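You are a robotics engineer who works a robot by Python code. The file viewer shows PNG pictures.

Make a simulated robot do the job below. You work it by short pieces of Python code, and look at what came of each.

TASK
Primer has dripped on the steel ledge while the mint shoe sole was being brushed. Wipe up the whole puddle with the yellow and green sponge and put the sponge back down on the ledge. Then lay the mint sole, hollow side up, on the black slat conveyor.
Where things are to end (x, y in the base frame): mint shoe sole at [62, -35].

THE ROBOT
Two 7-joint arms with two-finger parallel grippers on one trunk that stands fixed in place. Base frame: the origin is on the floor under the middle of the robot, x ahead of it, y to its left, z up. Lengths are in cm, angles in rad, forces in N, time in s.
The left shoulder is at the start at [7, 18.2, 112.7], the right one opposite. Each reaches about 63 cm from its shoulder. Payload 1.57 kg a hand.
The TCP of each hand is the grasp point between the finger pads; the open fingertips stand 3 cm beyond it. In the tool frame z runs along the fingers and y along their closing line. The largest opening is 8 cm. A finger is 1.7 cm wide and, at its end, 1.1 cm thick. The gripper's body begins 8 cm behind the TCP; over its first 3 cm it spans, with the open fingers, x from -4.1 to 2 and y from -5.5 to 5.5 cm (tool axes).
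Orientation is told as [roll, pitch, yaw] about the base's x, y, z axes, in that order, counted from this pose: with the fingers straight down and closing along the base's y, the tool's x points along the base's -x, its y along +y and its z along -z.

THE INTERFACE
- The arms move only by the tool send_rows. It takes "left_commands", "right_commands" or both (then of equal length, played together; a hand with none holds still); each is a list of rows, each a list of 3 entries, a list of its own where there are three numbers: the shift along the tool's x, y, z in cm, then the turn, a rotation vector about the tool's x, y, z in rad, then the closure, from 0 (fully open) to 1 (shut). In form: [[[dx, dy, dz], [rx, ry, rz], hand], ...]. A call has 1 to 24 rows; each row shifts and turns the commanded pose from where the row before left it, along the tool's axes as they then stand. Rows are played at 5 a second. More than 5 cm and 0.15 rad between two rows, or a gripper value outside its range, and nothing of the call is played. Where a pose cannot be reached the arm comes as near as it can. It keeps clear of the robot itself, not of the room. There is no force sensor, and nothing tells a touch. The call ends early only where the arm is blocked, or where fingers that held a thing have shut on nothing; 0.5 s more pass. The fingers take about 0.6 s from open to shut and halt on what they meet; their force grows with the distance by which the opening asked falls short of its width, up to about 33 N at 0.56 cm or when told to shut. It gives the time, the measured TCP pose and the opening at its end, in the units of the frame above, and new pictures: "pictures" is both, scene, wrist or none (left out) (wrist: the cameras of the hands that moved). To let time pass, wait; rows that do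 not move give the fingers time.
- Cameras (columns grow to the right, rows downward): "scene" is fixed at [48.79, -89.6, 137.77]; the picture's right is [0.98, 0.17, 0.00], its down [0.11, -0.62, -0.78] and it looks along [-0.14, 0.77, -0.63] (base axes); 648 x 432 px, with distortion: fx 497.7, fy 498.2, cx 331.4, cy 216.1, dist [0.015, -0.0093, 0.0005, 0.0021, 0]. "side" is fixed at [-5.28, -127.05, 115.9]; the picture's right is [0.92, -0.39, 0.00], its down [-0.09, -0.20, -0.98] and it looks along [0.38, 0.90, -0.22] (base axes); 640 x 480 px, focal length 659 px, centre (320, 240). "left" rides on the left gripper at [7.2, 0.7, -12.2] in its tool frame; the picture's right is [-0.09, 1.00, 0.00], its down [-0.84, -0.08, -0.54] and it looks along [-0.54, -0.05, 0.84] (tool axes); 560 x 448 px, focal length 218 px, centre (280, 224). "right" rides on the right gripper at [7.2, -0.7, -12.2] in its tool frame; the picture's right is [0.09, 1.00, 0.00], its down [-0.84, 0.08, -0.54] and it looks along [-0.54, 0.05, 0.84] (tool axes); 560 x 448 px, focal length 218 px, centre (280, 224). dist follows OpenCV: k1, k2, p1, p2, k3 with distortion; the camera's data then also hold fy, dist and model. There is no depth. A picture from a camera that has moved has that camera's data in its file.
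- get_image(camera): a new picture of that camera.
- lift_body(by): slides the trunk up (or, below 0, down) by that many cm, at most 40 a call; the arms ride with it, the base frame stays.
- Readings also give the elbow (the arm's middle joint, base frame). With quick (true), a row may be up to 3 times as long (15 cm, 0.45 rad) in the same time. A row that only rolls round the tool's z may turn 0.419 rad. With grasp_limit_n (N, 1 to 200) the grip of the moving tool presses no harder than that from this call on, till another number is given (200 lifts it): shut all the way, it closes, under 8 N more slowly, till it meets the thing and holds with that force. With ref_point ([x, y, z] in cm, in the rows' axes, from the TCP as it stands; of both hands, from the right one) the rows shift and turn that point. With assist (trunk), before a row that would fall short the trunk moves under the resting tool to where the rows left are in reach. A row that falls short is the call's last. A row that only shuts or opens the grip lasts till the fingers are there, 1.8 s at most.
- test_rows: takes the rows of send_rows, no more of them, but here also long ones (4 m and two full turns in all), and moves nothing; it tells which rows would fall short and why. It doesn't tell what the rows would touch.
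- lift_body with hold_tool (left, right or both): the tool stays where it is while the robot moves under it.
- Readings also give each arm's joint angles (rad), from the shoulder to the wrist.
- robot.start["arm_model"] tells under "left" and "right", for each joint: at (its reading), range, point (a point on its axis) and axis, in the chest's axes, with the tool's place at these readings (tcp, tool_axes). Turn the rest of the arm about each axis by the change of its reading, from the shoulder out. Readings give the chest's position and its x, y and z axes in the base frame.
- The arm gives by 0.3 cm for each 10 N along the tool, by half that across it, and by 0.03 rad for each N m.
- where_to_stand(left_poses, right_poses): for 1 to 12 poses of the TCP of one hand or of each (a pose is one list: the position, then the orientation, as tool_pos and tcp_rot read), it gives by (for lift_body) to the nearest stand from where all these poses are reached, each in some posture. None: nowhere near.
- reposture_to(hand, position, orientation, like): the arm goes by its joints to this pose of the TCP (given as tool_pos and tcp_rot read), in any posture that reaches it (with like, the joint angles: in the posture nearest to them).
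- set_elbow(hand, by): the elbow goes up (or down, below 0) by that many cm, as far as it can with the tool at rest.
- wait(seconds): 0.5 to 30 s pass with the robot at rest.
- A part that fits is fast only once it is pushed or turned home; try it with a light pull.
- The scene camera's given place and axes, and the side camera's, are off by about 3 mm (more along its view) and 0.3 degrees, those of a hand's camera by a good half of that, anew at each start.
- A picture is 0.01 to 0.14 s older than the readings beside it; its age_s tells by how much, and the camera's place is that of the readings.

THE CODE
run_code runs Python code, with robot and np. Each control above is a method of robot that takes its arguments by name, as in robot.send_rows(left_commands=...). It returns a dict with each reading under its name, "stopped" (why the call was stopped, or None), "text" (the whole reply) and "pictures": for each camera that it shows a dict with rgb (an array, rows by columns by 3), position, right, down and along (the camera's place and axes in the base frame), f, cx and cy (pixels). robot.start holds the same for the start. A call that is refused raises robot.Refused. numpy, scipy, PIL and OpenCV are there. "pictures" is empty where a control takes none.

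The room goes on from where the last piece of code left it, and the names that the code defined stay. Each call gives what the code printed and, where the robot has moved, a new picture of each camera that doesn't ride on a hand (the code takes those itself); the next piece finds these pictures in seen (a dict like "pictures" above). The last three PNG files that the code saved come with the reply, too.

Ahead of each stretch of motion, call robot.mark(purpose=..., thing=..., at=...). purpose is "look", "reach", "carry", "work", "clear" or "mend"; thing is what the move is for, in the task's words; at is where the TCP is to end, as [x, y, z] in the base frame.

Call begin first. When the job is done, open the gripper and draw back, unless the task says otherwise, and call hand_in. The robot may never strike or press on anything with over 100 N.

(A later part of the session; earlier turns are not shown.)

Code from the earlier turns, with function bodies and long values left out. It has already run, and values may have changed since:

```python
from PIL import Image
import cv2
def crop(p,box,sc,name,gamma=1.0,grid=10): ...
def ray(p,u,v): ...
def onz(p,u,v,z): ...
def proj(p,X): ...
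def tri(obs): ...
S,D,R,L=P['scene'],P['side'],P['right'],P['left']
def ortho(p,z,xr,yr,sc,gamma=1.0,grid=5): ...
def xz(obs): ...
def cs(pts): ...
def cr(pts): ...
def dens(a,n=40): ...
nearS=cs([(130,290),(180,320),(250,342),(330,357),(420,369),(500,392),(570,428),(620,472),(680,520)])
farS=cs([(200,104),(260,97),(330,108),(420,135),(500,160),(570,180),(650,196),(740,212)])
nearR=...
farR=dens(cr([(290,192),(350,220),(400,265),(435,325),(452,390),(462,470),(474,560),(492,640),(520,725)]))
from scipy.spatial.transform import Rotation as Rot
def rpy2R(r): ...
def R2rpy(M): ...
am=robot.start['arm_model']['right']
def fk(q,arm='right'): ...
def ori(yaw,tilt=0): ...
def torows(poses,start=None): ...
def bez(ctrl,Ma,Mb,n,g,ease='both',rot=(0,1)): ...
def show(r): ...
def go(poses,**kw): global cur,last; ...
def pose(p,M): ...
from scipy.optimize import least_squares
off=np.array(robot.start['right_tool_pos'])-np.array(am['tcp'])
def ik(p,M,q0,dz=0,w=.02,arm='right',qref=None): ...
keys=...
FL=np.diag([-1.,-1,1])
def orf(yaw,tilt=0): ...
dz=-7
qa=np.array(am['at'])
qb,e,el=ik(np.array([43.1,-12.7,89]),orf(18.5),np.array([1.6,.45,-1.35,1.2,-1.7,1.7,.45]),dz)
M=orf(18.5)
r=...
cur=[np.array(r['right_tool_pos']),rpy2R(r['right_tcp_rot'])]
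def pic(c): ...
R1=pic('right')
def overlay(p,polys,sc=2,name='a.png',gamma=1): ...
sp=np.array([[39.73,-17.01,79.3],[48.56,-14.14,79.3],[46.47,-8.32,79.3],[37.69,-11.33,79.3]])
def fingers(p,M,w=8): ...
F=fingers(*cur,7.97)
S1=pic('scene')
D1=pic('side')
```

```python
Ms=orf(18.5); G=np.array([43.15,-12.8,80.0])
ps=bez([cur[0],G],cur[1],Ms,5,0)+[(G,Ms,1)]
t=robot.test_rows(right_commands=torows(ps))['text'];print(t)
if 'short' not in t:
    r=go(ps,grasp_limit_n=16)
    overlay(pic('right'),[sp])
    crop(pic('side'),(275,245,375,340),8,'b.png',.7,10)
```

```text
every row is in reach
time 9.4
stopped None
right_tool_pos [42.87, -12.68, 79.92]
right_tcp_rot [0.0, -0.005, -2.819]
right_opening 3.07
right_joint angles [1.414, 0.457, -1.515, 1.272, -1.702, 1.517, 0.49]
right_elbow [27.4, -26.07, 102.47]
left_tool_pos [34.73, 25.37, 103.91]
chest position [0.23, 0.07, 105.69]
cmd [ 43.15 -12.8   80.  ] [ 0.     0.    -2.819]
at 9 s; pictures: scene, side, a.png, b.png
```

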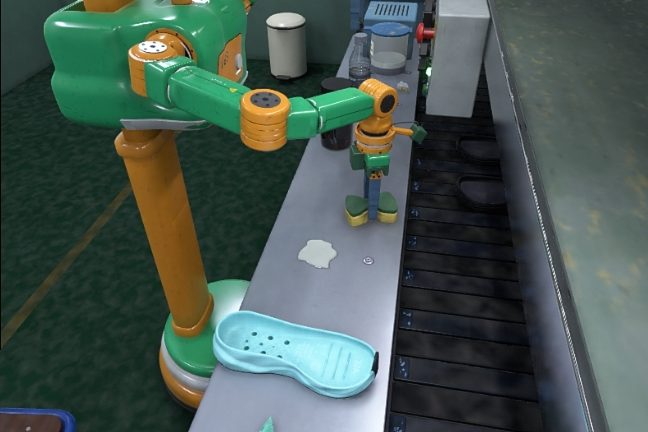

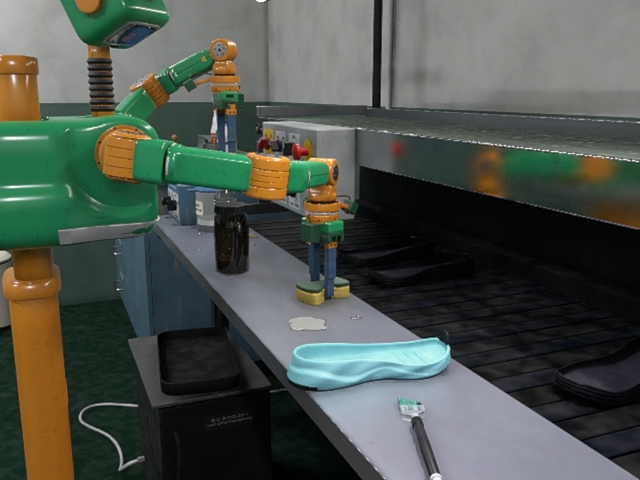

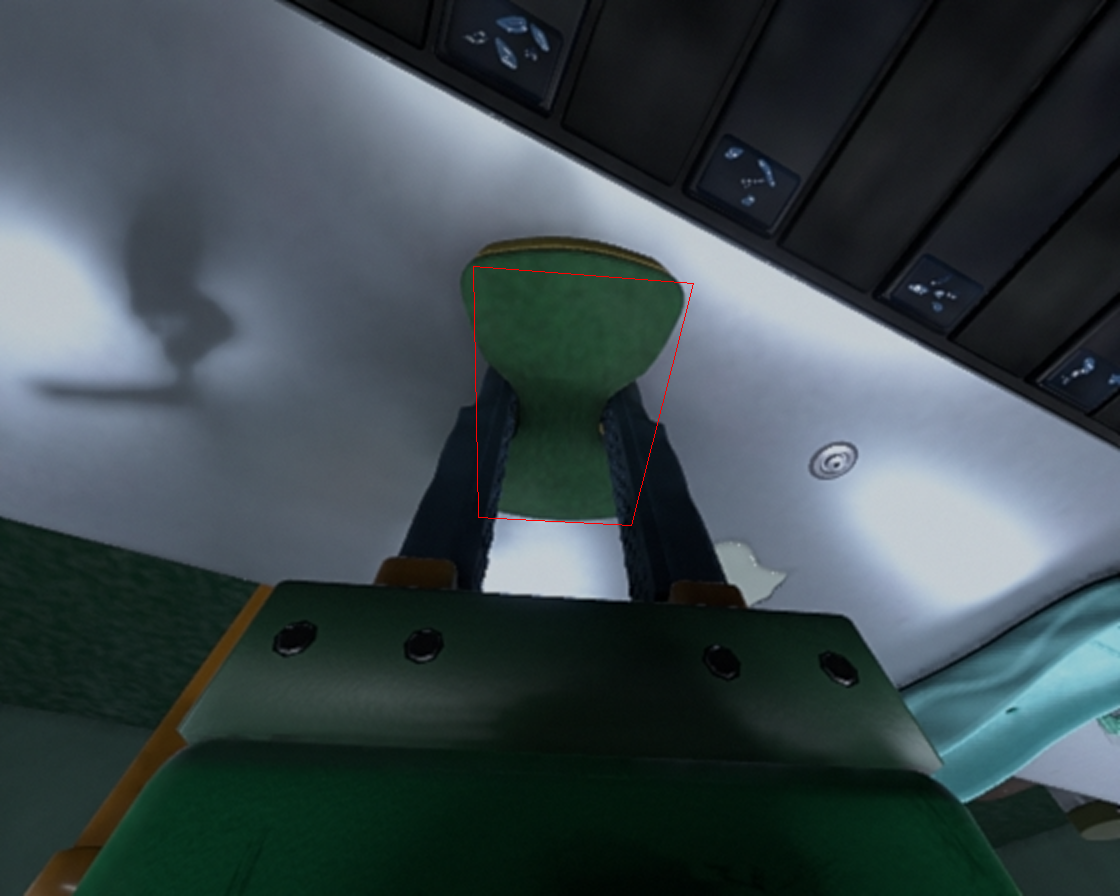

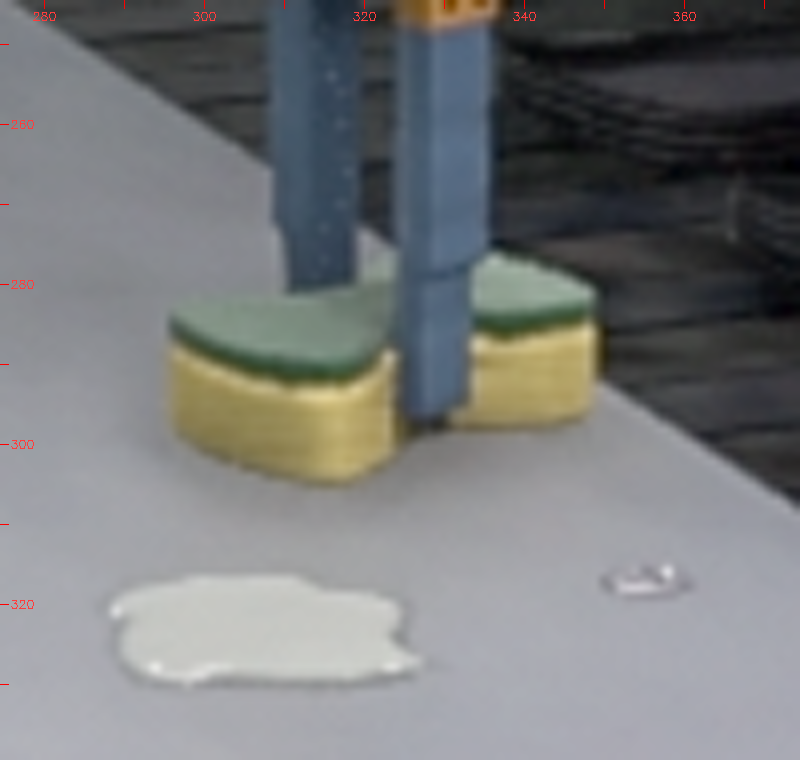

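```python
cur=[np.array([42.95,-12.7,79.96]),rpy2R([-0.001,-0.003,-2.819])]
g=.48; M0=orf(0); zw=79.65
A=np.array([34.8,-17.6,zw]); B=np.array([34.8,-33.3,zw])
ps=bez([cur[0],cur[0]+[0,0,3],A+[0,0,3.3],A],cur[1],M0,7,g,rot=(.1,.85))
ps2=bez([A,B],M0,M0,16,g)
t=robot.test_rows(right_commands=torows(ps+ps2))['text'];print(t)
if 'short' not in t:
    robot.mark(purpose='work',thing='primer puddle, wiped with the sponge',at=B.tolist())
    r=go(ps+ps2)
    overlay(pic('right'),[])
    crop(pic('side'),(260,270,380,365),8,'b.png',.7,10)
    crop(pic('scene'),(250,190,400,320),7,'c.png',1,10)
```

```text
every row is in reach
time 14.3
stopped None
right_tool_pos [34.65, -33.45, 79.73]
right_tcp_rot [-0.007, 0.0, -3.141]
right_opening 4.31
right_joint angles [1.3, 1.286, -1.452, 1.644, -1.651, 1.433, 0.358]
right_elbow [15.08, -38.43, 103.56]
left_tool_pos [34.69, 25.31, 103.94]
chest position [0.16, 0.1, 105.59]
cmd [ 34.8  -33.3   79.65] [0.    0.    3.142]
at 14 s; pictures: scene, side, a.png, b.png, c.png
```

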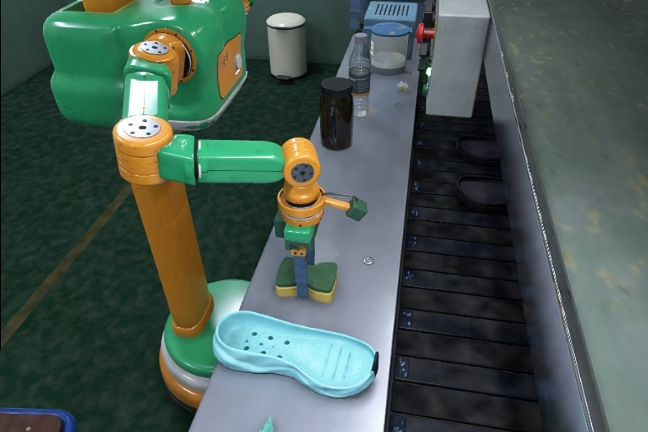

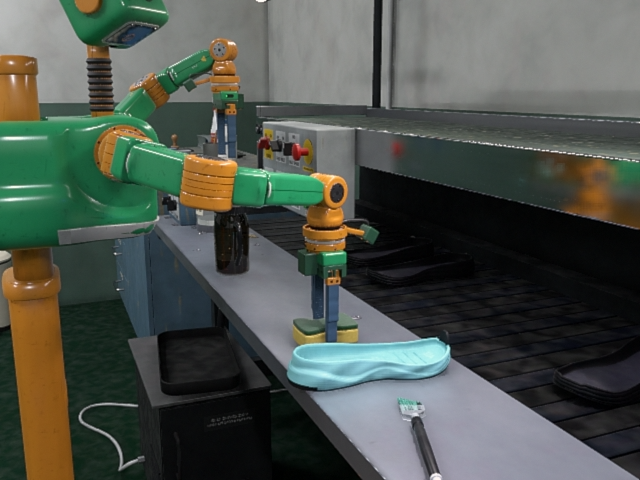

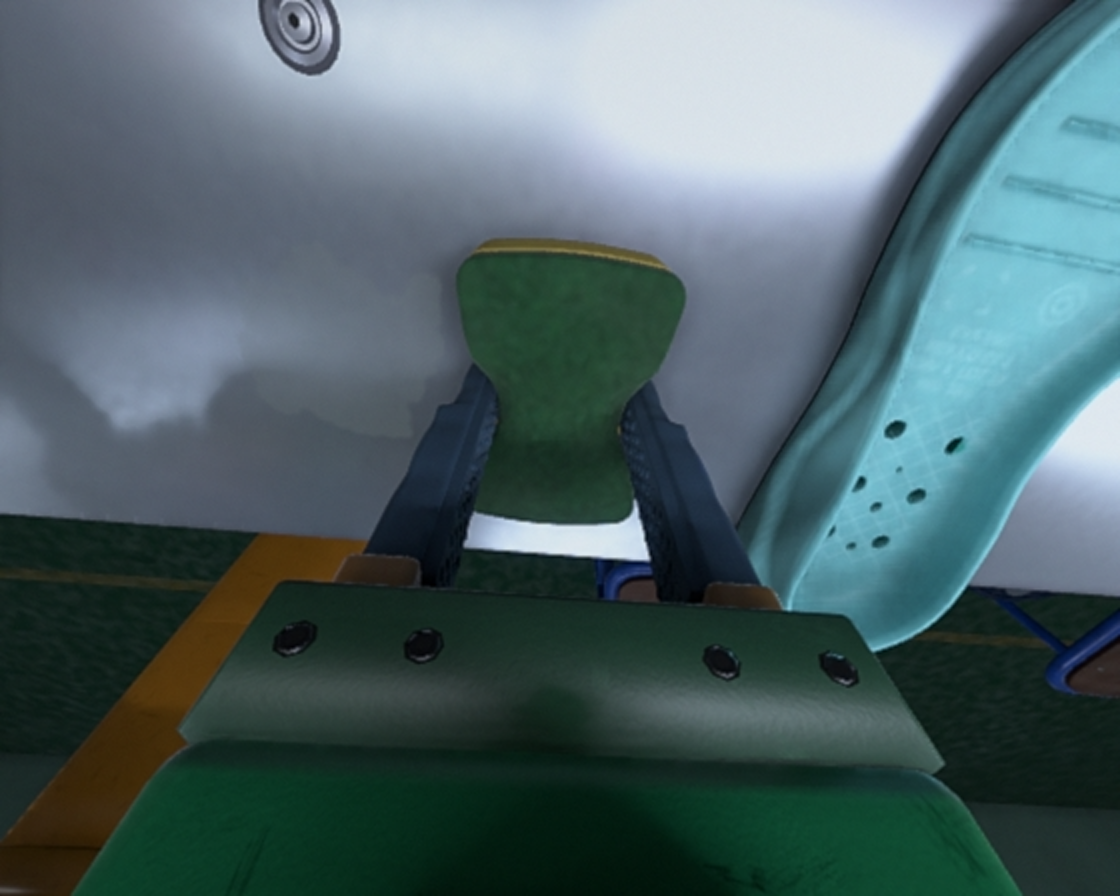

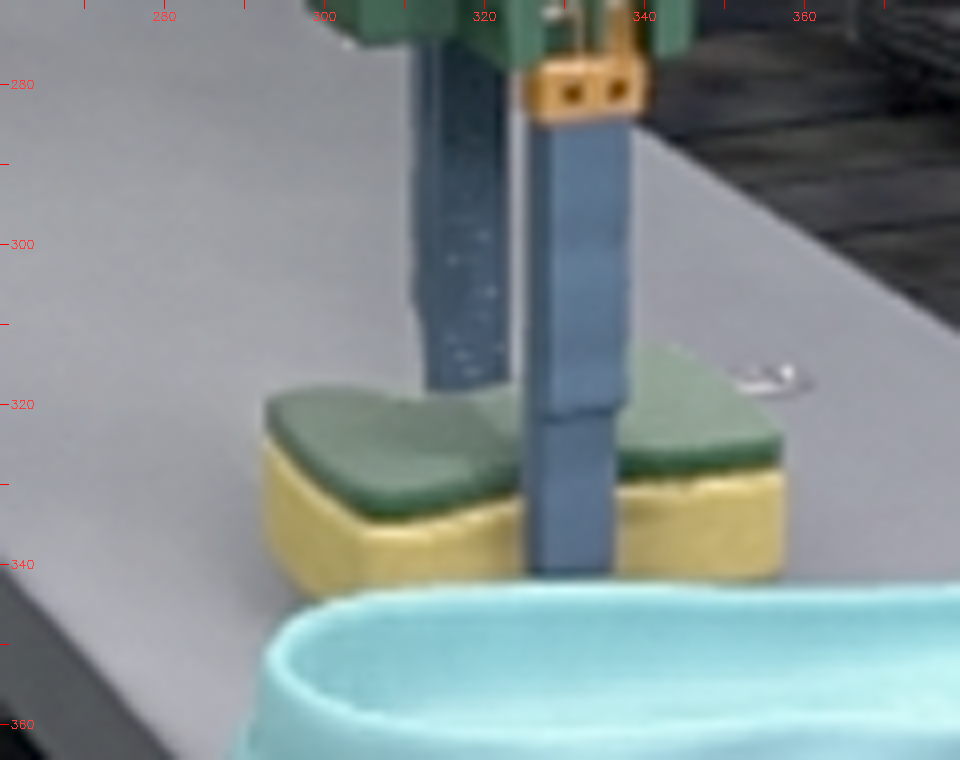

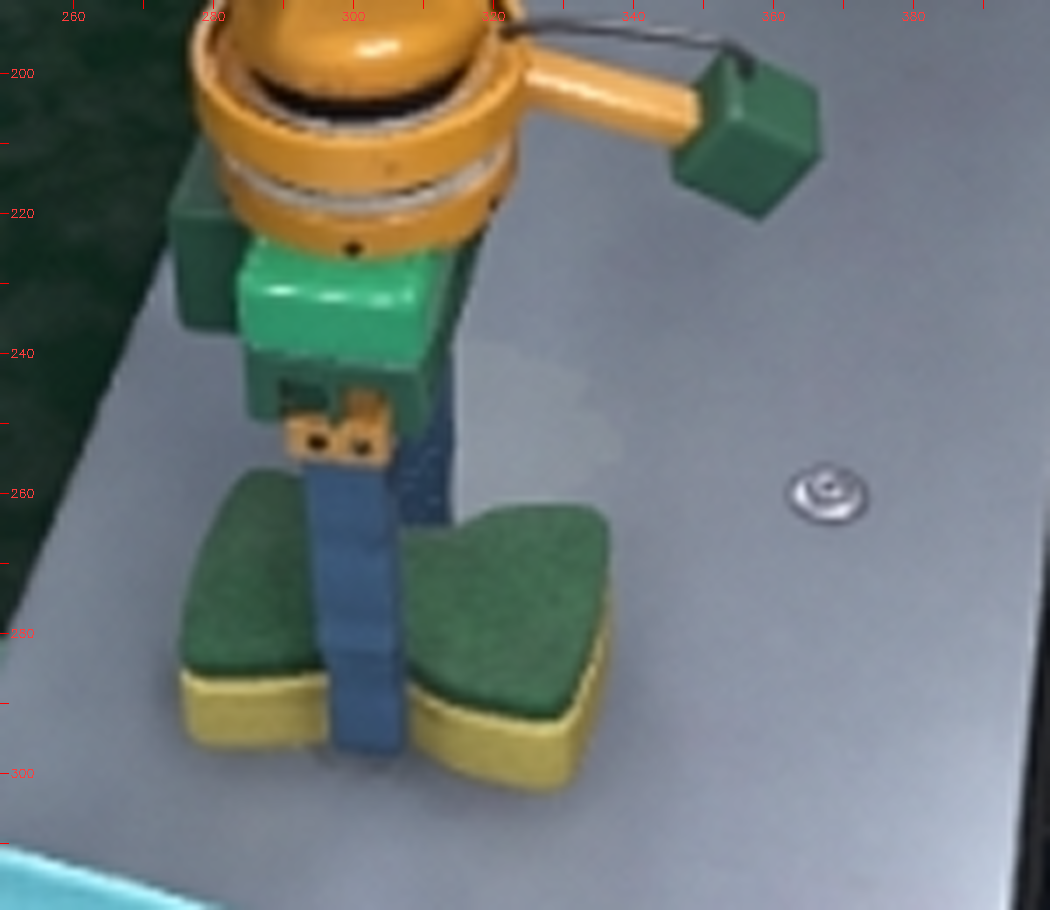

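```python
def avg(c,n=6):
    ps=[pic(c) for _ in range(n)]; p=dict(ps[0]); p['f32']=np.mean([q['rgb'].astype(np.float32) for q in ps],0); p['rgb']=p['f32'].round().astype(np.uint8); return p
R2=avg('right'); R2pose=(np.array(last['right_tool_pos']),rpy2R(last['right_tcp_rot']))
zw=79.52
A2=np.array([34.9,-17.0,zw])
ps=bez([[34.8,-33.3,zw],A2],M0,M0,16,g)
robot.mark(purpose='work',thing='primer puddle, wiped with the sponge',at=A2.tolist())
r=go(ps)
R3=avg('right');S3=avg('scene');D3=avg('side')
overlay(R3,[])
def enh(p,box=((26,46),(-40,-16))):
    a=ortho(p,76.2,box[0],box[1],22,1,100).astype(np.float32)
    b=cv2.GaussianBlur(a,(0,0),2.5)-cv2.GaussianBlur(a,(0,0),30)
    return np.vstack([a,np.clip(128+b*12,0,255)]).astype(np.uint8)
Image.fromarray(np.hstack([enh(p) for p in (R3,S3,D3)])).save('b.png')
```

```text
time 17.9
stopped None
right_tool_pos [34.91, -17.23, 79.58]
right_tcp_rot [0.004, -0.001, -3.138]
right_opening 4.31
right_joint angles [1.339, 0.86, -1.503, 1.892, -1.752, 1.517, 1.028]
right_elbow [22.26, -33.13, 102.29]
left_tool_pos [34.57, 25.13, 103.84]
chest position [0.17, -0.07, 105.58]
cmd [ 34.9  -17.    79.52] [0.    0.    3.142]
at 18 s; pictures: scene, side, a.png, b.png
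```

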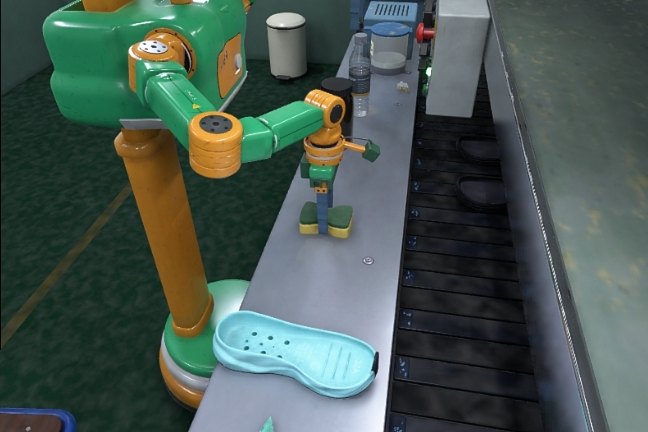

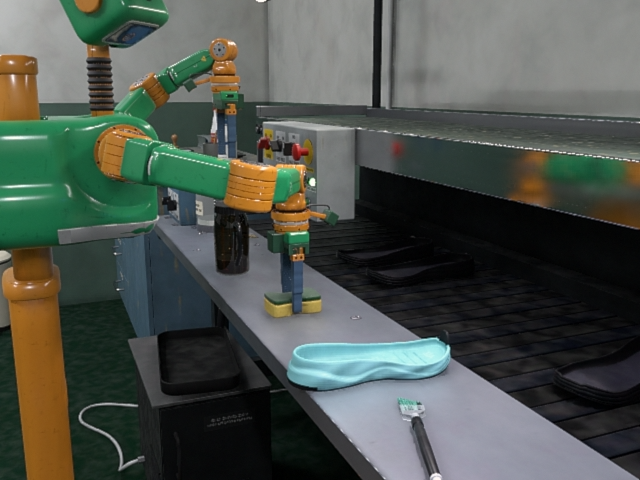

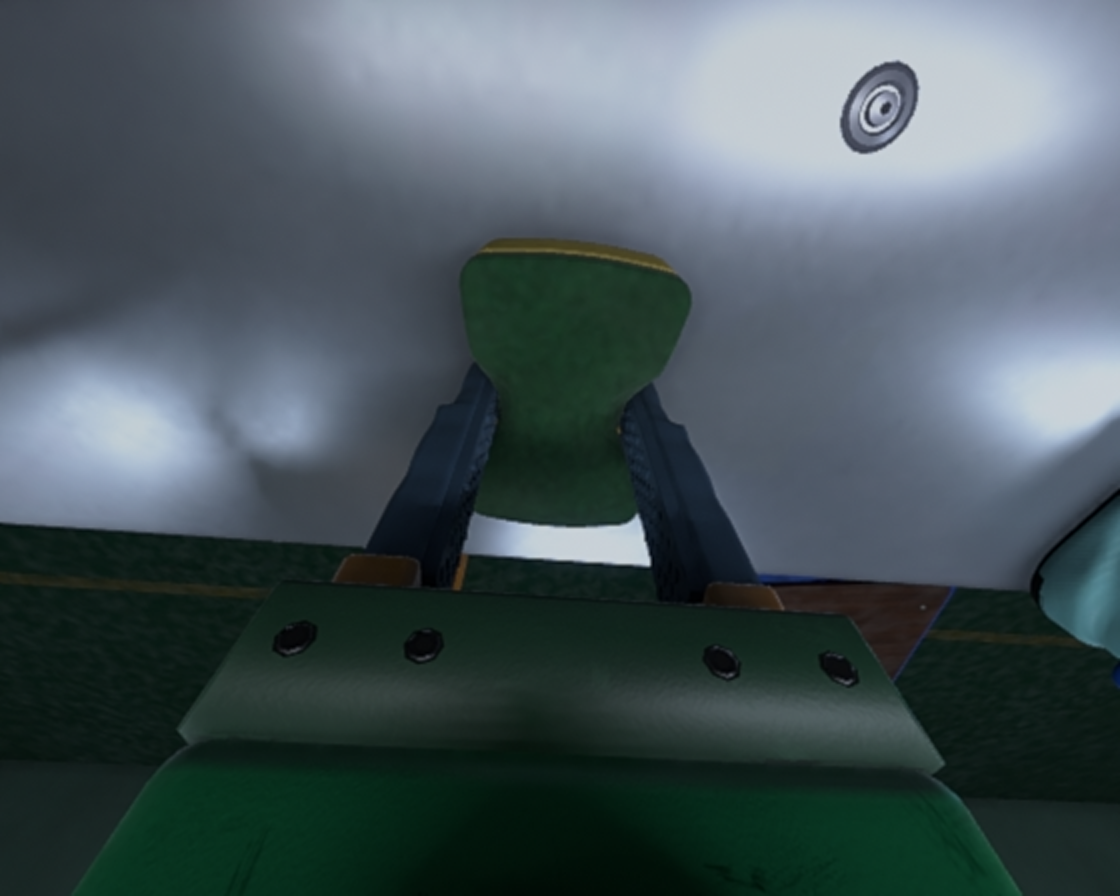

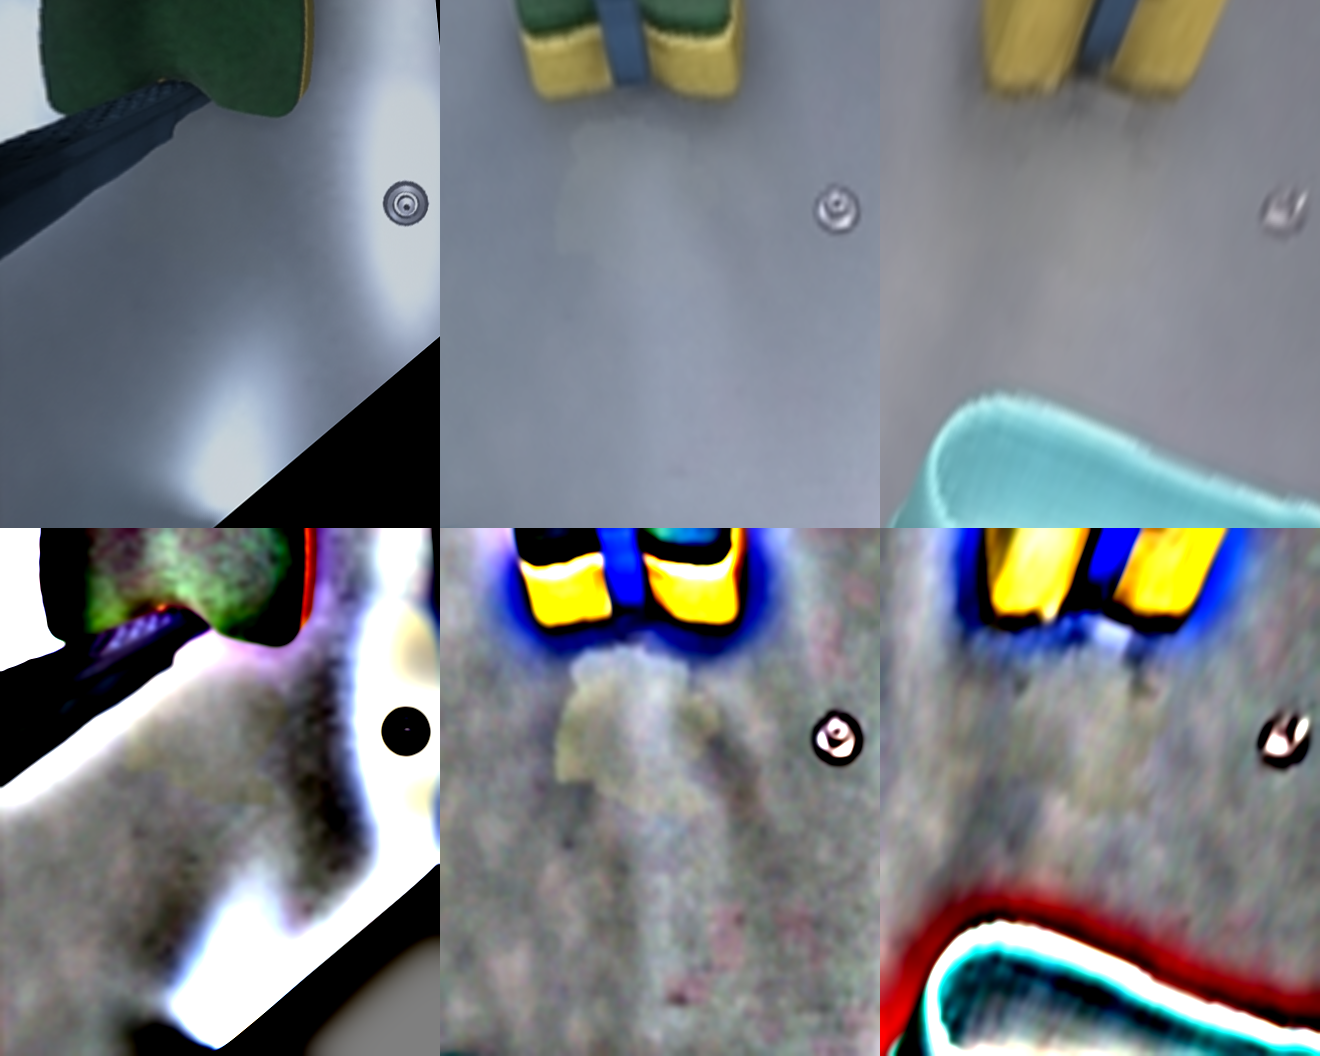

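```python
c=np.array(Image.open('c.png'))[3::7,3::7]
S2=dict(S3); a=S3['rgb'].copy(); a[190:320,250:400]=c; S2['rgb']=a; S2.pop('f32')
m=np.zeros(S['rgb'].shape[:2],np.uint8); sub=S['rgb'][230:275,290:345].astype(int); m[230:275,290:345]=(sub[...,1]>178)
def contrast(p,sel):
    im=p.get('f32',p['rgb']).astype(float)
    k=np.ones((3,3),np.uint8)
    ins=(cv2.erode(m,k)>0)&~(cv2.erode(m,k,iterations=5)>0); out=(cv2.dilate(m,k,iterations=6)>0)&~(cv2.dilate(m,k,iterations=2)>0)
    yy,xx=np.mgrid[:432,:648]; w=(ins|out)&sel(xx,yy)
    x=xx[w]-318.;y=yy[w]-252.
    Am=np.c_[ins[w],np.ones(w.sum()),x,y,x*x,y*y,x*y]
    return np.linalg.lstsq(Am,im[w],rcond=None)[0][0]
selR=lambda x,y:(x>318)&(y<259)&(y>240)
selL=lambda x,y:(x<318)&(y>241)
print(contrast(S,selR),contrast(S2,selR),contrast(S3,selR),contrast(S3,selL))
Image.fromarray(np.hstack([enh(p) for p in (R2,S2,S3)])).save('b.png')
```

```text
[61.162 64.339 51.096] [3.337 3.969 1.647] [1.312 1.676 0.071] [4.001 4.294 0.876]
at 18 s; pictures: b.png
```

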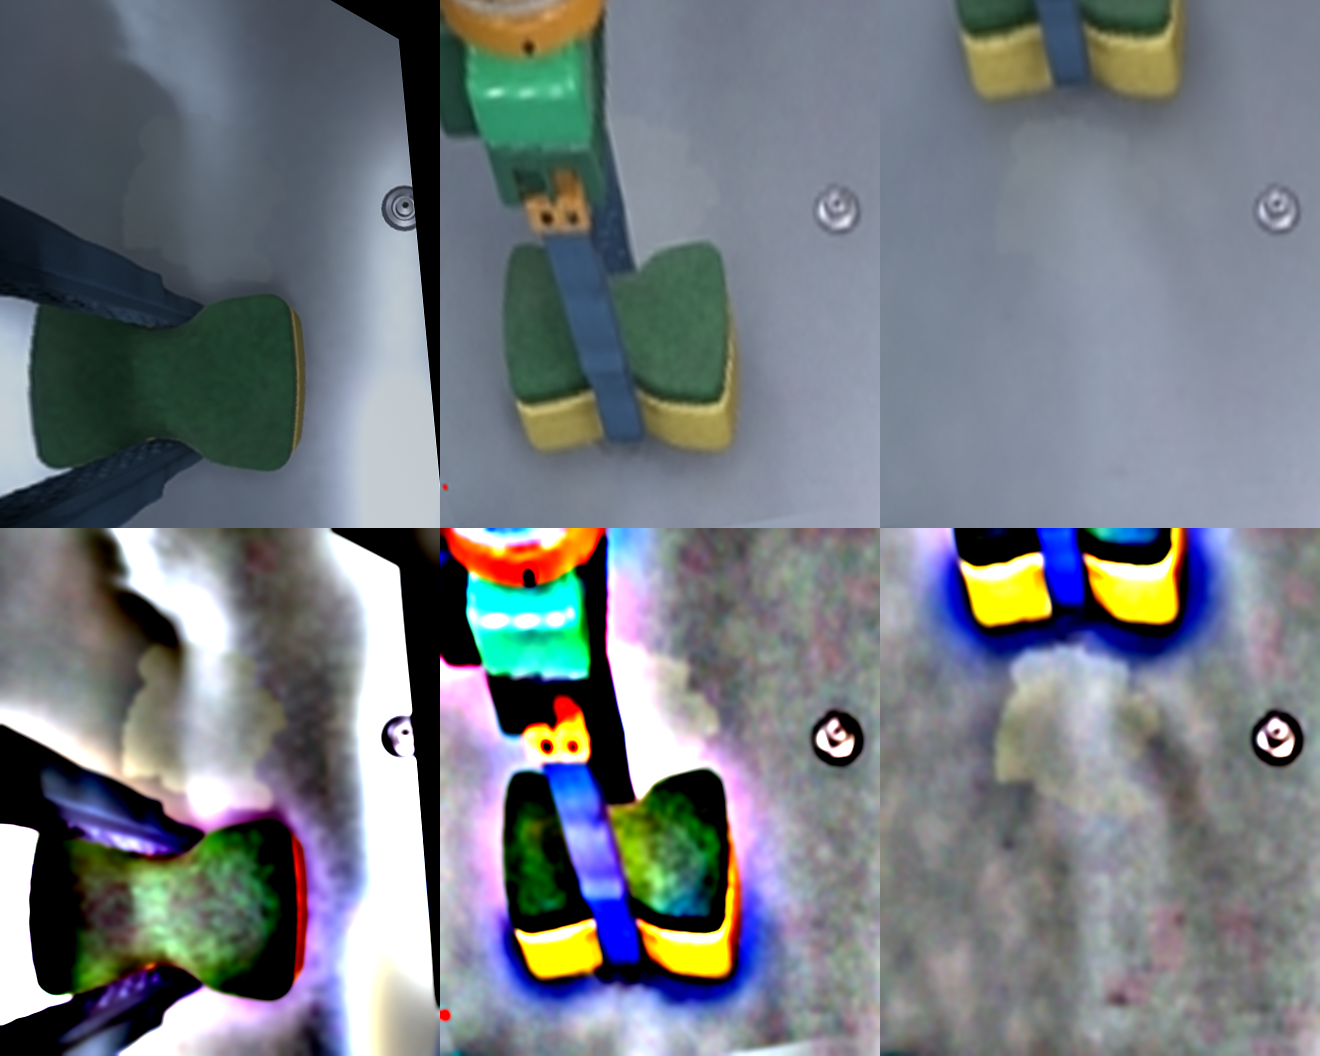

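```python
B2=np.array([34.6,-32.0,zw]); A3=np.array([34.9,-17.5,zw])
ps=bez([cur[0],B2],M0,M0,12,g)+bez([B2,A3],M0,M0,12,g)
robot.mark(purpose='work',thing='primer puddle, wiped with the sponge',at=A3.tolist())
r=go(ps)
R4=avg('right');S4=avg('scene');D4=avg('side')
print(contrast(S4,selR),contrast(S4,selL))
Image.fromarray(np.hstack([enh(p) for p in (R4,S4,D4)])).save('b.png')
```

```text
time 23.1
stopped None
right_tool_pos [34.92, -17.59, 79.43]
right_tcp_rot [0.004, -0.003, -3.14]
right_opening 4.25
right_joint angles [1.34, 0.873, -1.506, 1.89, -1.749, 1.513, 1.018]
right_elbow [22.18, -33.85, 102.03]
left_tool_pos [34.59, 25.13, 103.81]
chest position [0.16, -0.06, 105.54]
cmd [ 34.9  -17.5   79.52] [0.    0.    3.142]
[-1.247 -0.901 -2.125] [ 0.316  0.698 -1.656]
at 23 s; pictures: scene, side, b.png
```

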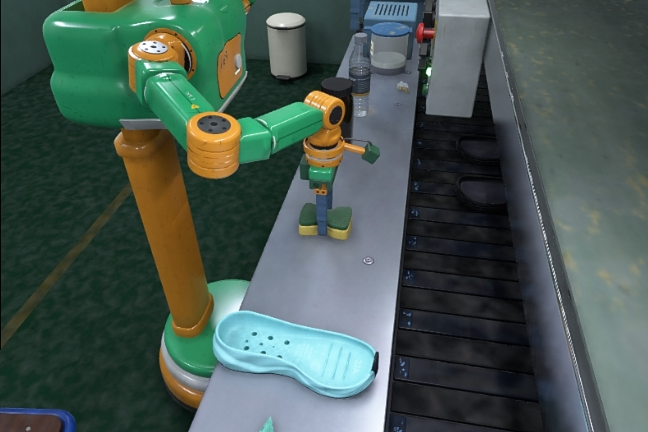

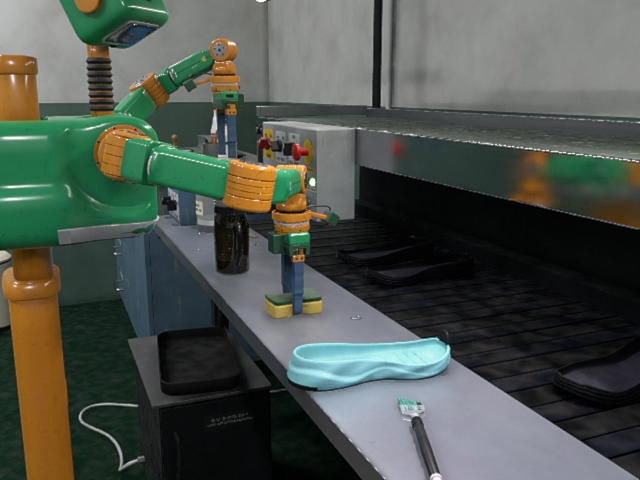

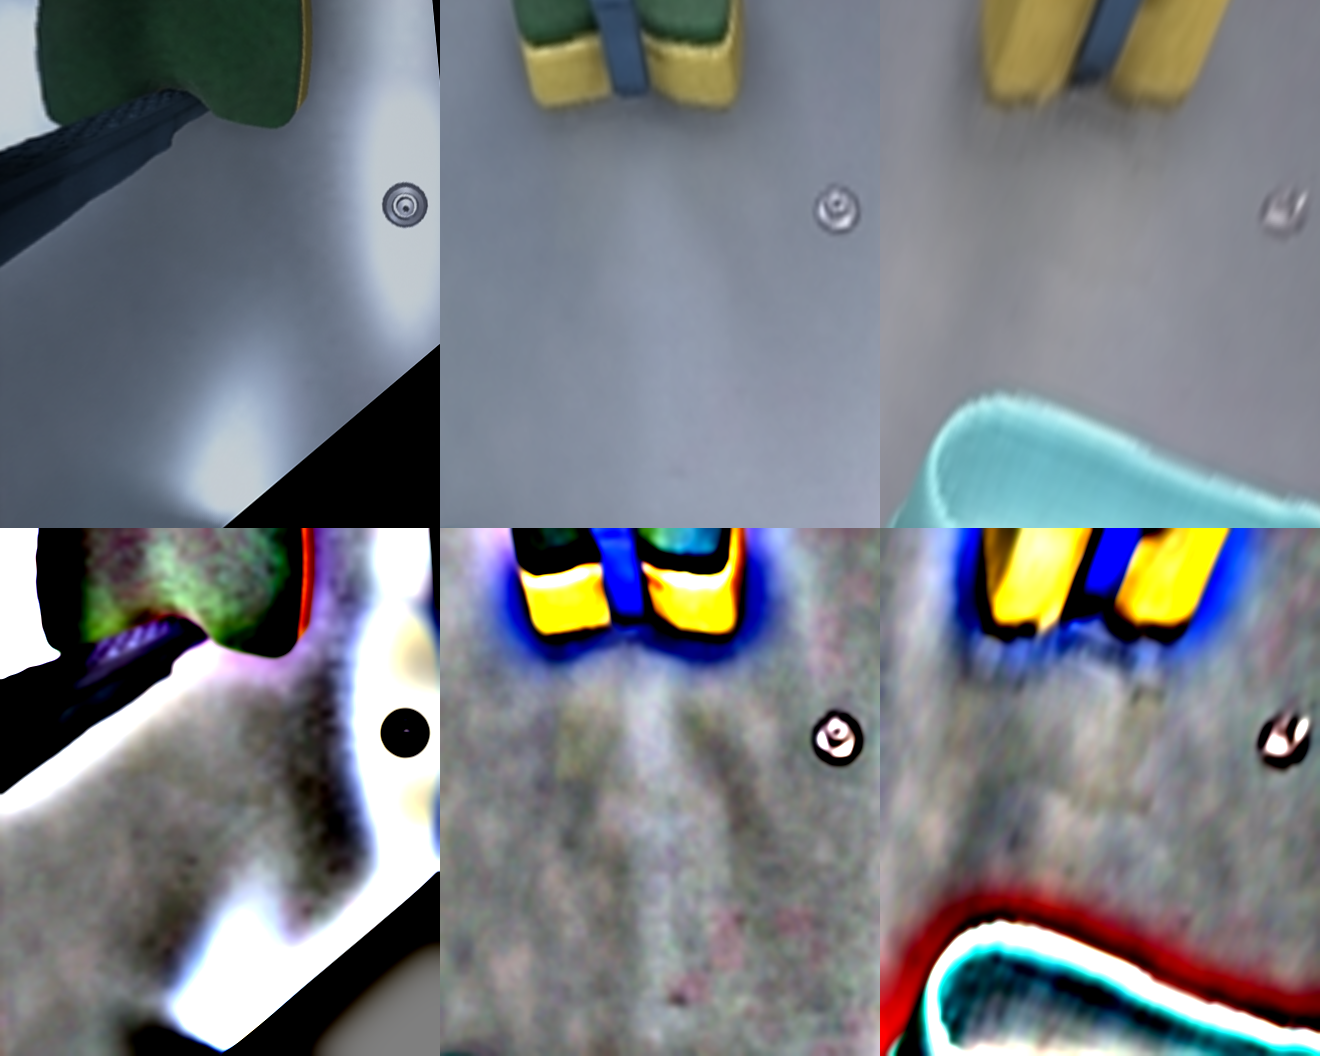

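```python
crop(R2,(350,90,560,340),5,'a.png',.8,10)
crop(R2,(110,0,190,50),10,'b.png',1,10)
crop(R4,(400,20,480,90),10,'c.png',1,10)
```

```text
at 23 s; pictures: a.png, b.png, c.png
```

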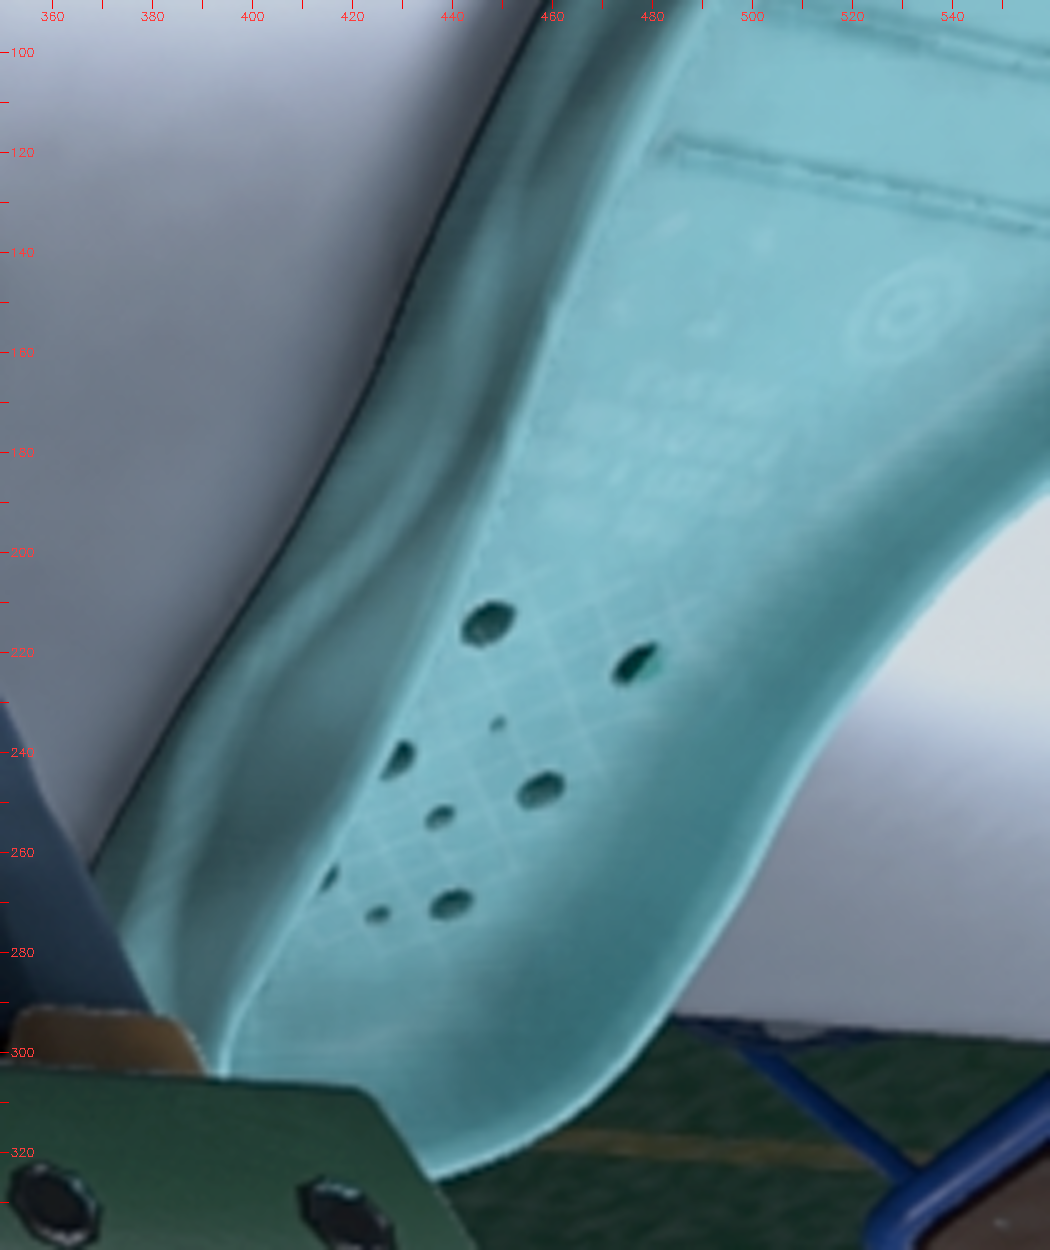

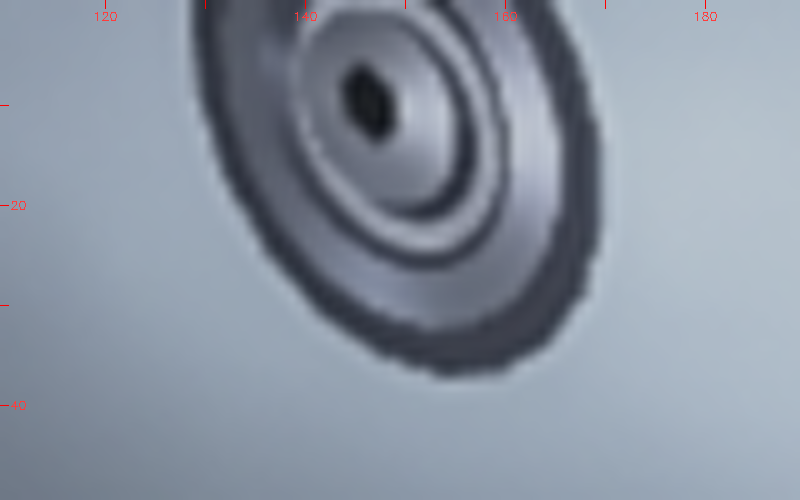

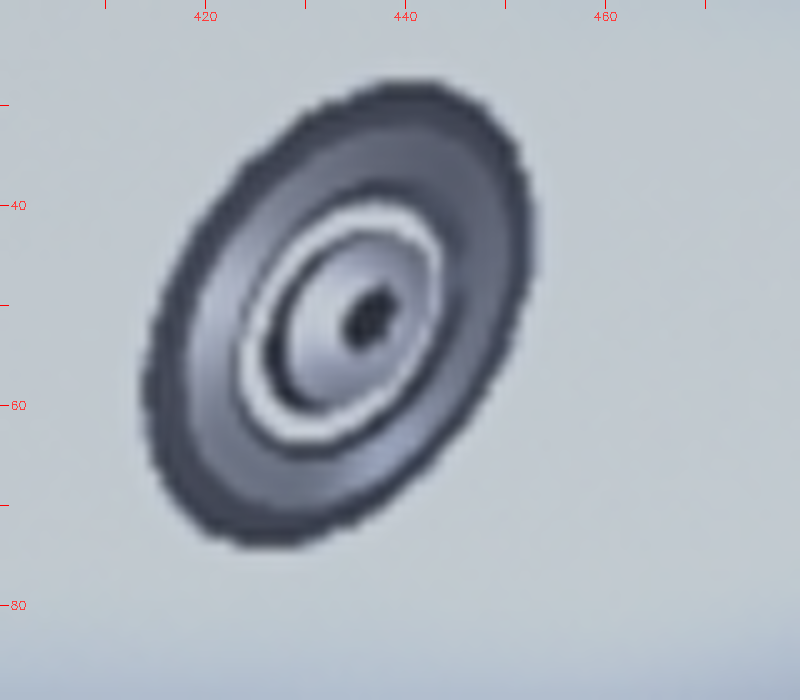

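```python
def adj(p,x):
    C=np.array([p['right'],p['down'],p['along']]).T; q=dict(p)
    q['position']=p['position']+C@x[:3]; C2=C@Rot.from_rotvec(x[3:]).as_matrix()
    q['right'],q['down'],q['along']=C2.T; return q
cams={'S':(S,0),'D':(D,1),'R':(R,2),'R1':(R1,2),'R2':(R2,2),'R4':(R4,2)}
feat=[
 [('S',367.8,258.8),('R',266.4,222.7),('R1',380.7,194.6),('R2',146.3,9.8),('R4',436.3,51.3),('D',355.2,316.5)],
 [('S',286.3,342),('R',171.9,180.1),('R2',447.1,214.2)],
 [('S',246,347.6),('R',156.2,153.5),('R2',439.8,270.3)],
 [('S',246.3,340.5),('R',161.7,152.4),('R2',425,272.4)],
 [('S',260.7,343.5),('R',163.9,163.3),('R2',437.6,252.9)],
 [('S',262.6,352.3),('R',157.3,165.8),('R2',457.7,247.5)],
 [('S',272.9,346.3),('R',165.3,171.8),('R2',449.2,234.2)],
 [('S',328,267.5),('D',327,327.5),('R',254.3,197.3)],
 [('S',350,227.5),('D',315,305.8),('R',303,210)],
]
fix=[('R1',F[0][0],224.7+1.7,179),('R1',F[1][0],335.5-1.7,188.5),('R1',F[0][3],225.4+1.7,199.5),('R1',F[1][3],331-1.7,207.5),
     ('S',(F[0][0]+F[0][3])/2,368,165.3),('S',(F[1][1]+F[1][2])/2,378.7,192.7),('D',F[0].mean(0),307.5,249.7),('D',F[1].mean(0),338.6,257.7)]
X0=np.array([tri([(cams[c][0],u,v) for c,u,v in f])[0] for f in feat])
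def res(x):
    cs_={k:adj(p,x[6*i:6*i+6]) for k,(p,i) in cams.items()}
    e=x[18:42].reshape(4,6)
    for j,k in enumerate(['R','R1','R2','R4']): cs_[k]=adj(cs_[k],e[j])
    X=x[42:].reshape(-1,3);o=[]
    for f,Xi in zip(feat,X):
        for c,u,v in f:o+=list((proj(cs_[c],Xi)[0]-[u,v])/.5)
    for c,Xi,u,v in fix:o+=list((proj(cs_[c],Xi)[0]-[u,v])/.7)
    sg=np.r_[[.3]*3,[.005]*3]
    o+=list(x[:6]/sg)+list(x[6:12]/sg)+list(x[12:18]/(sg*.7))+list((e/np.r_[[.05]*3,[.002]*3]).ravel())
    res.c=cs_
    return np.array(o)
sol=least_squares(res,np.r_[np.zeros(42),X0.ravel()]);res(sol.x);C=res.c;xc=sol.x
print(np.sqrt(np.mean(sol.fun**2)),xc[:18].reshape(3,6),xc[42:].reshape(-1,3))
print('far bottom');
for q in [(90,875),(180,710),(280,555),(350,425),(400,315),(450,190),(540,0)]: print(onz(C['R2'],q[0]/5+349.5,q[1]/5+89.5,76.15))
print('near bottom')
for q in cs([(200,452),(300,468),(370,472),(440,476),(500,485),(560,502),(620,540),(720,597),(830,620)]): print(onz(C['S'],*q,76.15))
print('near bottom side')
for q in [(290,428),(400,412),(500,388),(600,363),(690,355),(820,358)]: print(onz(C['D'],q[0]/6+274.5,q[1]/6+319.5,76.15))
for nm,a,b in(('near',nearS,nearR),('far',farS,farR)):
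    for q in a:
        o,d=ray(C['S'],*q);best=None
        for w in b:
            o2,d2=ray(C['R'],*w); n=np.cross(d,d2); e=abs((o2-o)@n)/np.linalg.norm(n)
            if best is None or e<best[0]:best=(e,w)
        print(nm,round(best[0],2),tri([(C['S'],*q),(C['R'],*best[1])])[0])
print('slats',tri([(C['S'],412,240.5),(C['R'],299,244.7),(C['R1'],344.5,89.5)]),tri([(C['S'],408.8,275.5),(C['R1'],414,131)]))
print('ledge edge',onz(C['S'],324+216/3,930/3,76.1),onz(C['R1'],330,110,76.1))
```

```text
0.4639428330493991 [[ 0.046  0.105 -0.042 -0.001  0.002  0.002]
 [ 0.085  0.023 -0.003 -0.001 -0.001 -0.004]
 [ 0.313  0.032  0.121 -0.001 -0.003 -0.002]] [[ 44.299 -25.586  76.245]
 [ 34.597 -46.282  77.475]
 [ 29.116 -48.361  77.68 ]
 [ 28.764 -47.162  77.705]
 [ 30.99  -47.255  77.622]
 [ 31.675 -48.674  77.578]
 [ 32.854 -47.358  77.5  ]
 [ 37.586 -28.682  76.098]
 [ 39.928 -17.176  76.08 ]]
far bottom
[ 27.775 -42.725  76.15 ]
[ 31.743 -43.073  76.15 ]
[ 34.828 -43.585  76.15 ]
[ 37.011 -43.747  76.15 ]
[ 38.627 -43.739  76.15 ]
[ 40.255 -43.642  76.15 ]
[ 42.415 -43.683  76.15 ]
near bottom
[ 27.905 -51.27   76.15 ]
[ 30.373 -51.283  76.15 ]
[ 32.033 -51.106  76.15 ]
[ 33.688 -50.928  76.15 ]
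[ 35.14  -50.921  76.15 ]
[ 36.633 -51.12   76.15 ]
[ 38.227 -51.85   76.15 ]
[ 40.776 -52.875  76.15 ]
[ 43.329 -53.008  76.15 ]
near bottom side
[ 27.21  -51.052  76.15 ]
[ 29.851 -51.248  76.15 ]
[ 32.514 -50.979  76.15 ]
[ 35.276 -50.653  76.15 ]
[ 37.443 -51.066  76.15 ]
[ 40.197 -52.374  76.15 ]
near 0.0 [ 26.08 -49.59  79.71]
near 0.01 [ 27.56 -50.28  79.84]
near 0.01 [ 29.31 -50.5   79.72]
near 0.01 [ 31.2  -50.45  79.52]
near 0.0 [ 33.27 -50.24  79.27]
near 0.01 [ 35.18 -50.34  78.99]
near 0.01 [ 36.93 -50.83  78.73]
near 0.01 [ 38.24 -51.5   78.33]
near 0.01 [ 39.79 -52.35  78.14]
far 0.0 [ 26.04 -44.21  80.07]
far 0.02 [ 27.39 -43.66  79.96]
far 0.0 [ 29.17 -43.58  79.81]
far 0.01 [ 31.52 -43.8   79.53]
far 0.0 [ 33.59 -44.    79.24]
far 0.02 [ 35.37 -44.06  78.93]
far 0.03 [ 37.36 -43.97  78.63]
far 0.77 [ 39.23 -43.89  78.06]
slats (array([ 51.95, -16.28,  73.84]), [array([ 0.5, -0.8]), array([-0.2, -0.7]), array([ 0.5, -0.6])]) (array([ 51.71, -25.76,  73.6 ]), [array([-0.2, -0. ]), array([ 0.3, -0.4])])
ledge edge [ 50.014 -36.265  76.1  ] [ 49.664 -15.355  76.1  ]
at 23 s; pictures: none, as the robot has not moved
```

```python
def tcp(T,M): return np.array(T,float)-3*M[:,2]
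Tg=np.array([35.8,-47.32,77.35]); Cs=np.array([35.75,-47.8])
def place(d,cx=62.4):
    c,s=np.cos(np.radians(d)),np.sin(np.radians(d)); o=np.array([[c,-s],[s,c]])@(Tg[:2]-Cs)
    return np.r_[np.array([cx,-35])+o,Tg[2]-2.1]
for up in (0,5,7):
  for tl in (48,52):
    for d in(-20,-27):
        U=np.array([0,0,up]);Mg=orf(-5,tl);Mp=orf(-5+d,tl);Tp=place(d)
        ps=[(np.array([43,-12.7,80.]),Ms,0),(np.array([43,-12.7,86.]),Ms,0),(tcp(Tg+[0,0,6],Mg)+U,Mg,0),(tcp(Tg,Mg)+U,Mg,0),(tcp(Tg+[0,0,3],Mg)+U,Mg,0),(tcp(Tp+[0,0,5],Mp)+U,Mp,0),(tcp(Tp,Mp)+U,Mp,0)]
        print(up,tl,d,robot.test_rows(right_commands=torows(ps))['text'])
print(robot.test_rows(left_commands=[[[0,0,-1],[0,0,0],0]]*12)['text'])
```

```text
0 48 -20 right hand would fall short: row 7 (row 7: the arm is stretched; short by 1.7 cm and 0.0 rad; the last pose is in reach with the trunk moved by -5.0 cm; with assist the robot looks for a place from which the rows are in reach)
0 48 -27 right hand would fall short: row 7 (row 7: the arm is stretched; short by 3.9 cm and 0.0 rad; the last pose is in reach with the trunk moved by -5.0 cm; with assist the robot looks for a place from which the rows are in reach)
0 52 -20 every row is in reach
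0 52 -27 right hand would fall short: row 7 (row 7: the arm is stretched; short by 2.0 cm and 0.0 rad; the last pose is in reach with the trunk moved by -5.0 cm; with assist the robot looks for a place from which the rows are in reach)
5 48 -20 every row is in reach
5 48 -27 every row is in reach
5 52 -20 every row is in reach
5 52 -27 every row is in reach
7 48 -20 every row is in reach
7 48 -27 every row is in reach
7 52 -20 every row is in reach
7 52 -27 every row is in reach
left hand would fall short: row 9, 10, 11, 12 (row 9: the arm would meet the robot's body; short by 0.8 cm and 0.0 rad; the last pose is in reach with the trunk moved by 5.0 cm; with assist the robot looks for a place from which the rows are in reach)
at 23 s; pictures: scene, side
```

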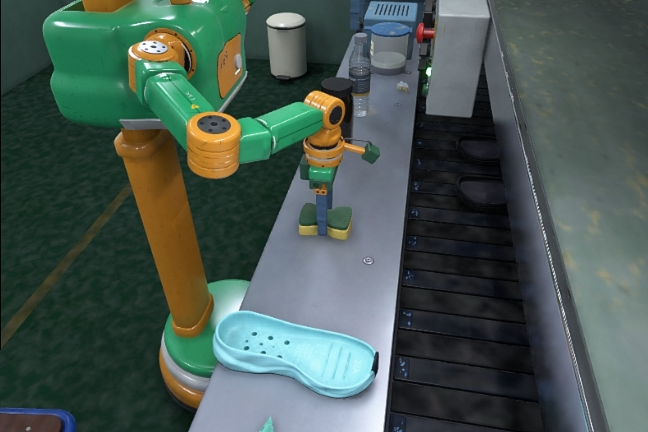

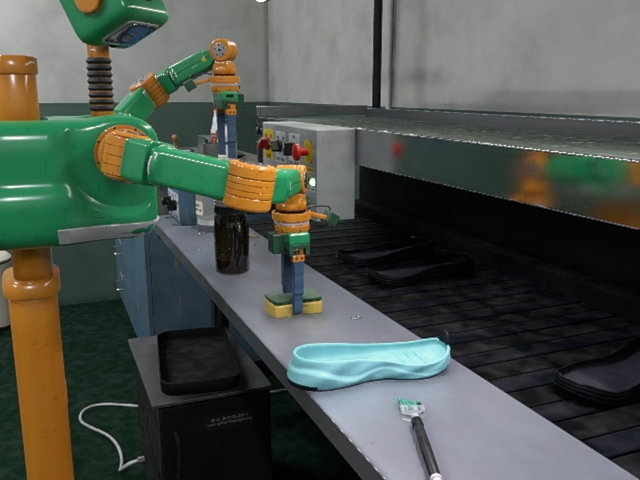

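```python
E=np.array([42.8,-12.7,79.85])
ps=bez([cur[0],cur[0]+[0,0,3.3],E+[0,0,3],E],M0,Ms,7,g,rot=(.15,.85))
t=robot.test_rows(right_commands=torows(ps))['text'];print(t)
if 'short' not in t:
    robot.mark(purpose='carry',thing='yellow and green sponge',at=E.tolist())
    r=go(ps+[(E,Ms,0)])
    R5=avg('right');S5=avg('scene');D5=avg('side')
    overlay(R5,[sp])
    Image.fromarray(np.hstack([enh(p,((26,46),(-38,-12))) for p in (R5,S5,D5)])).save('b.png')
```

```text
every row is in reach
time 25.1
stopped None
right_tool_pos [42.97, -12.68, 79.66]
right_tcp_rot [-0.003, 0.002, -2.817]
right_opening 7.97
right_joint angles [1.393, 0.464, -1.499, 1.281, -1.723, 1.511, 0.49]
right_elbow [27.16, -25.87, 102.17]
left_tool_pos [34.6, 25.27, 103.75]
chest position [0.22, 0.18, 105.75]
cmd [ 42.8  -12.7   79.85] [ 0.     0.    -2.819]
at 25 s; pictures: scene, side, a.png, b.png
```

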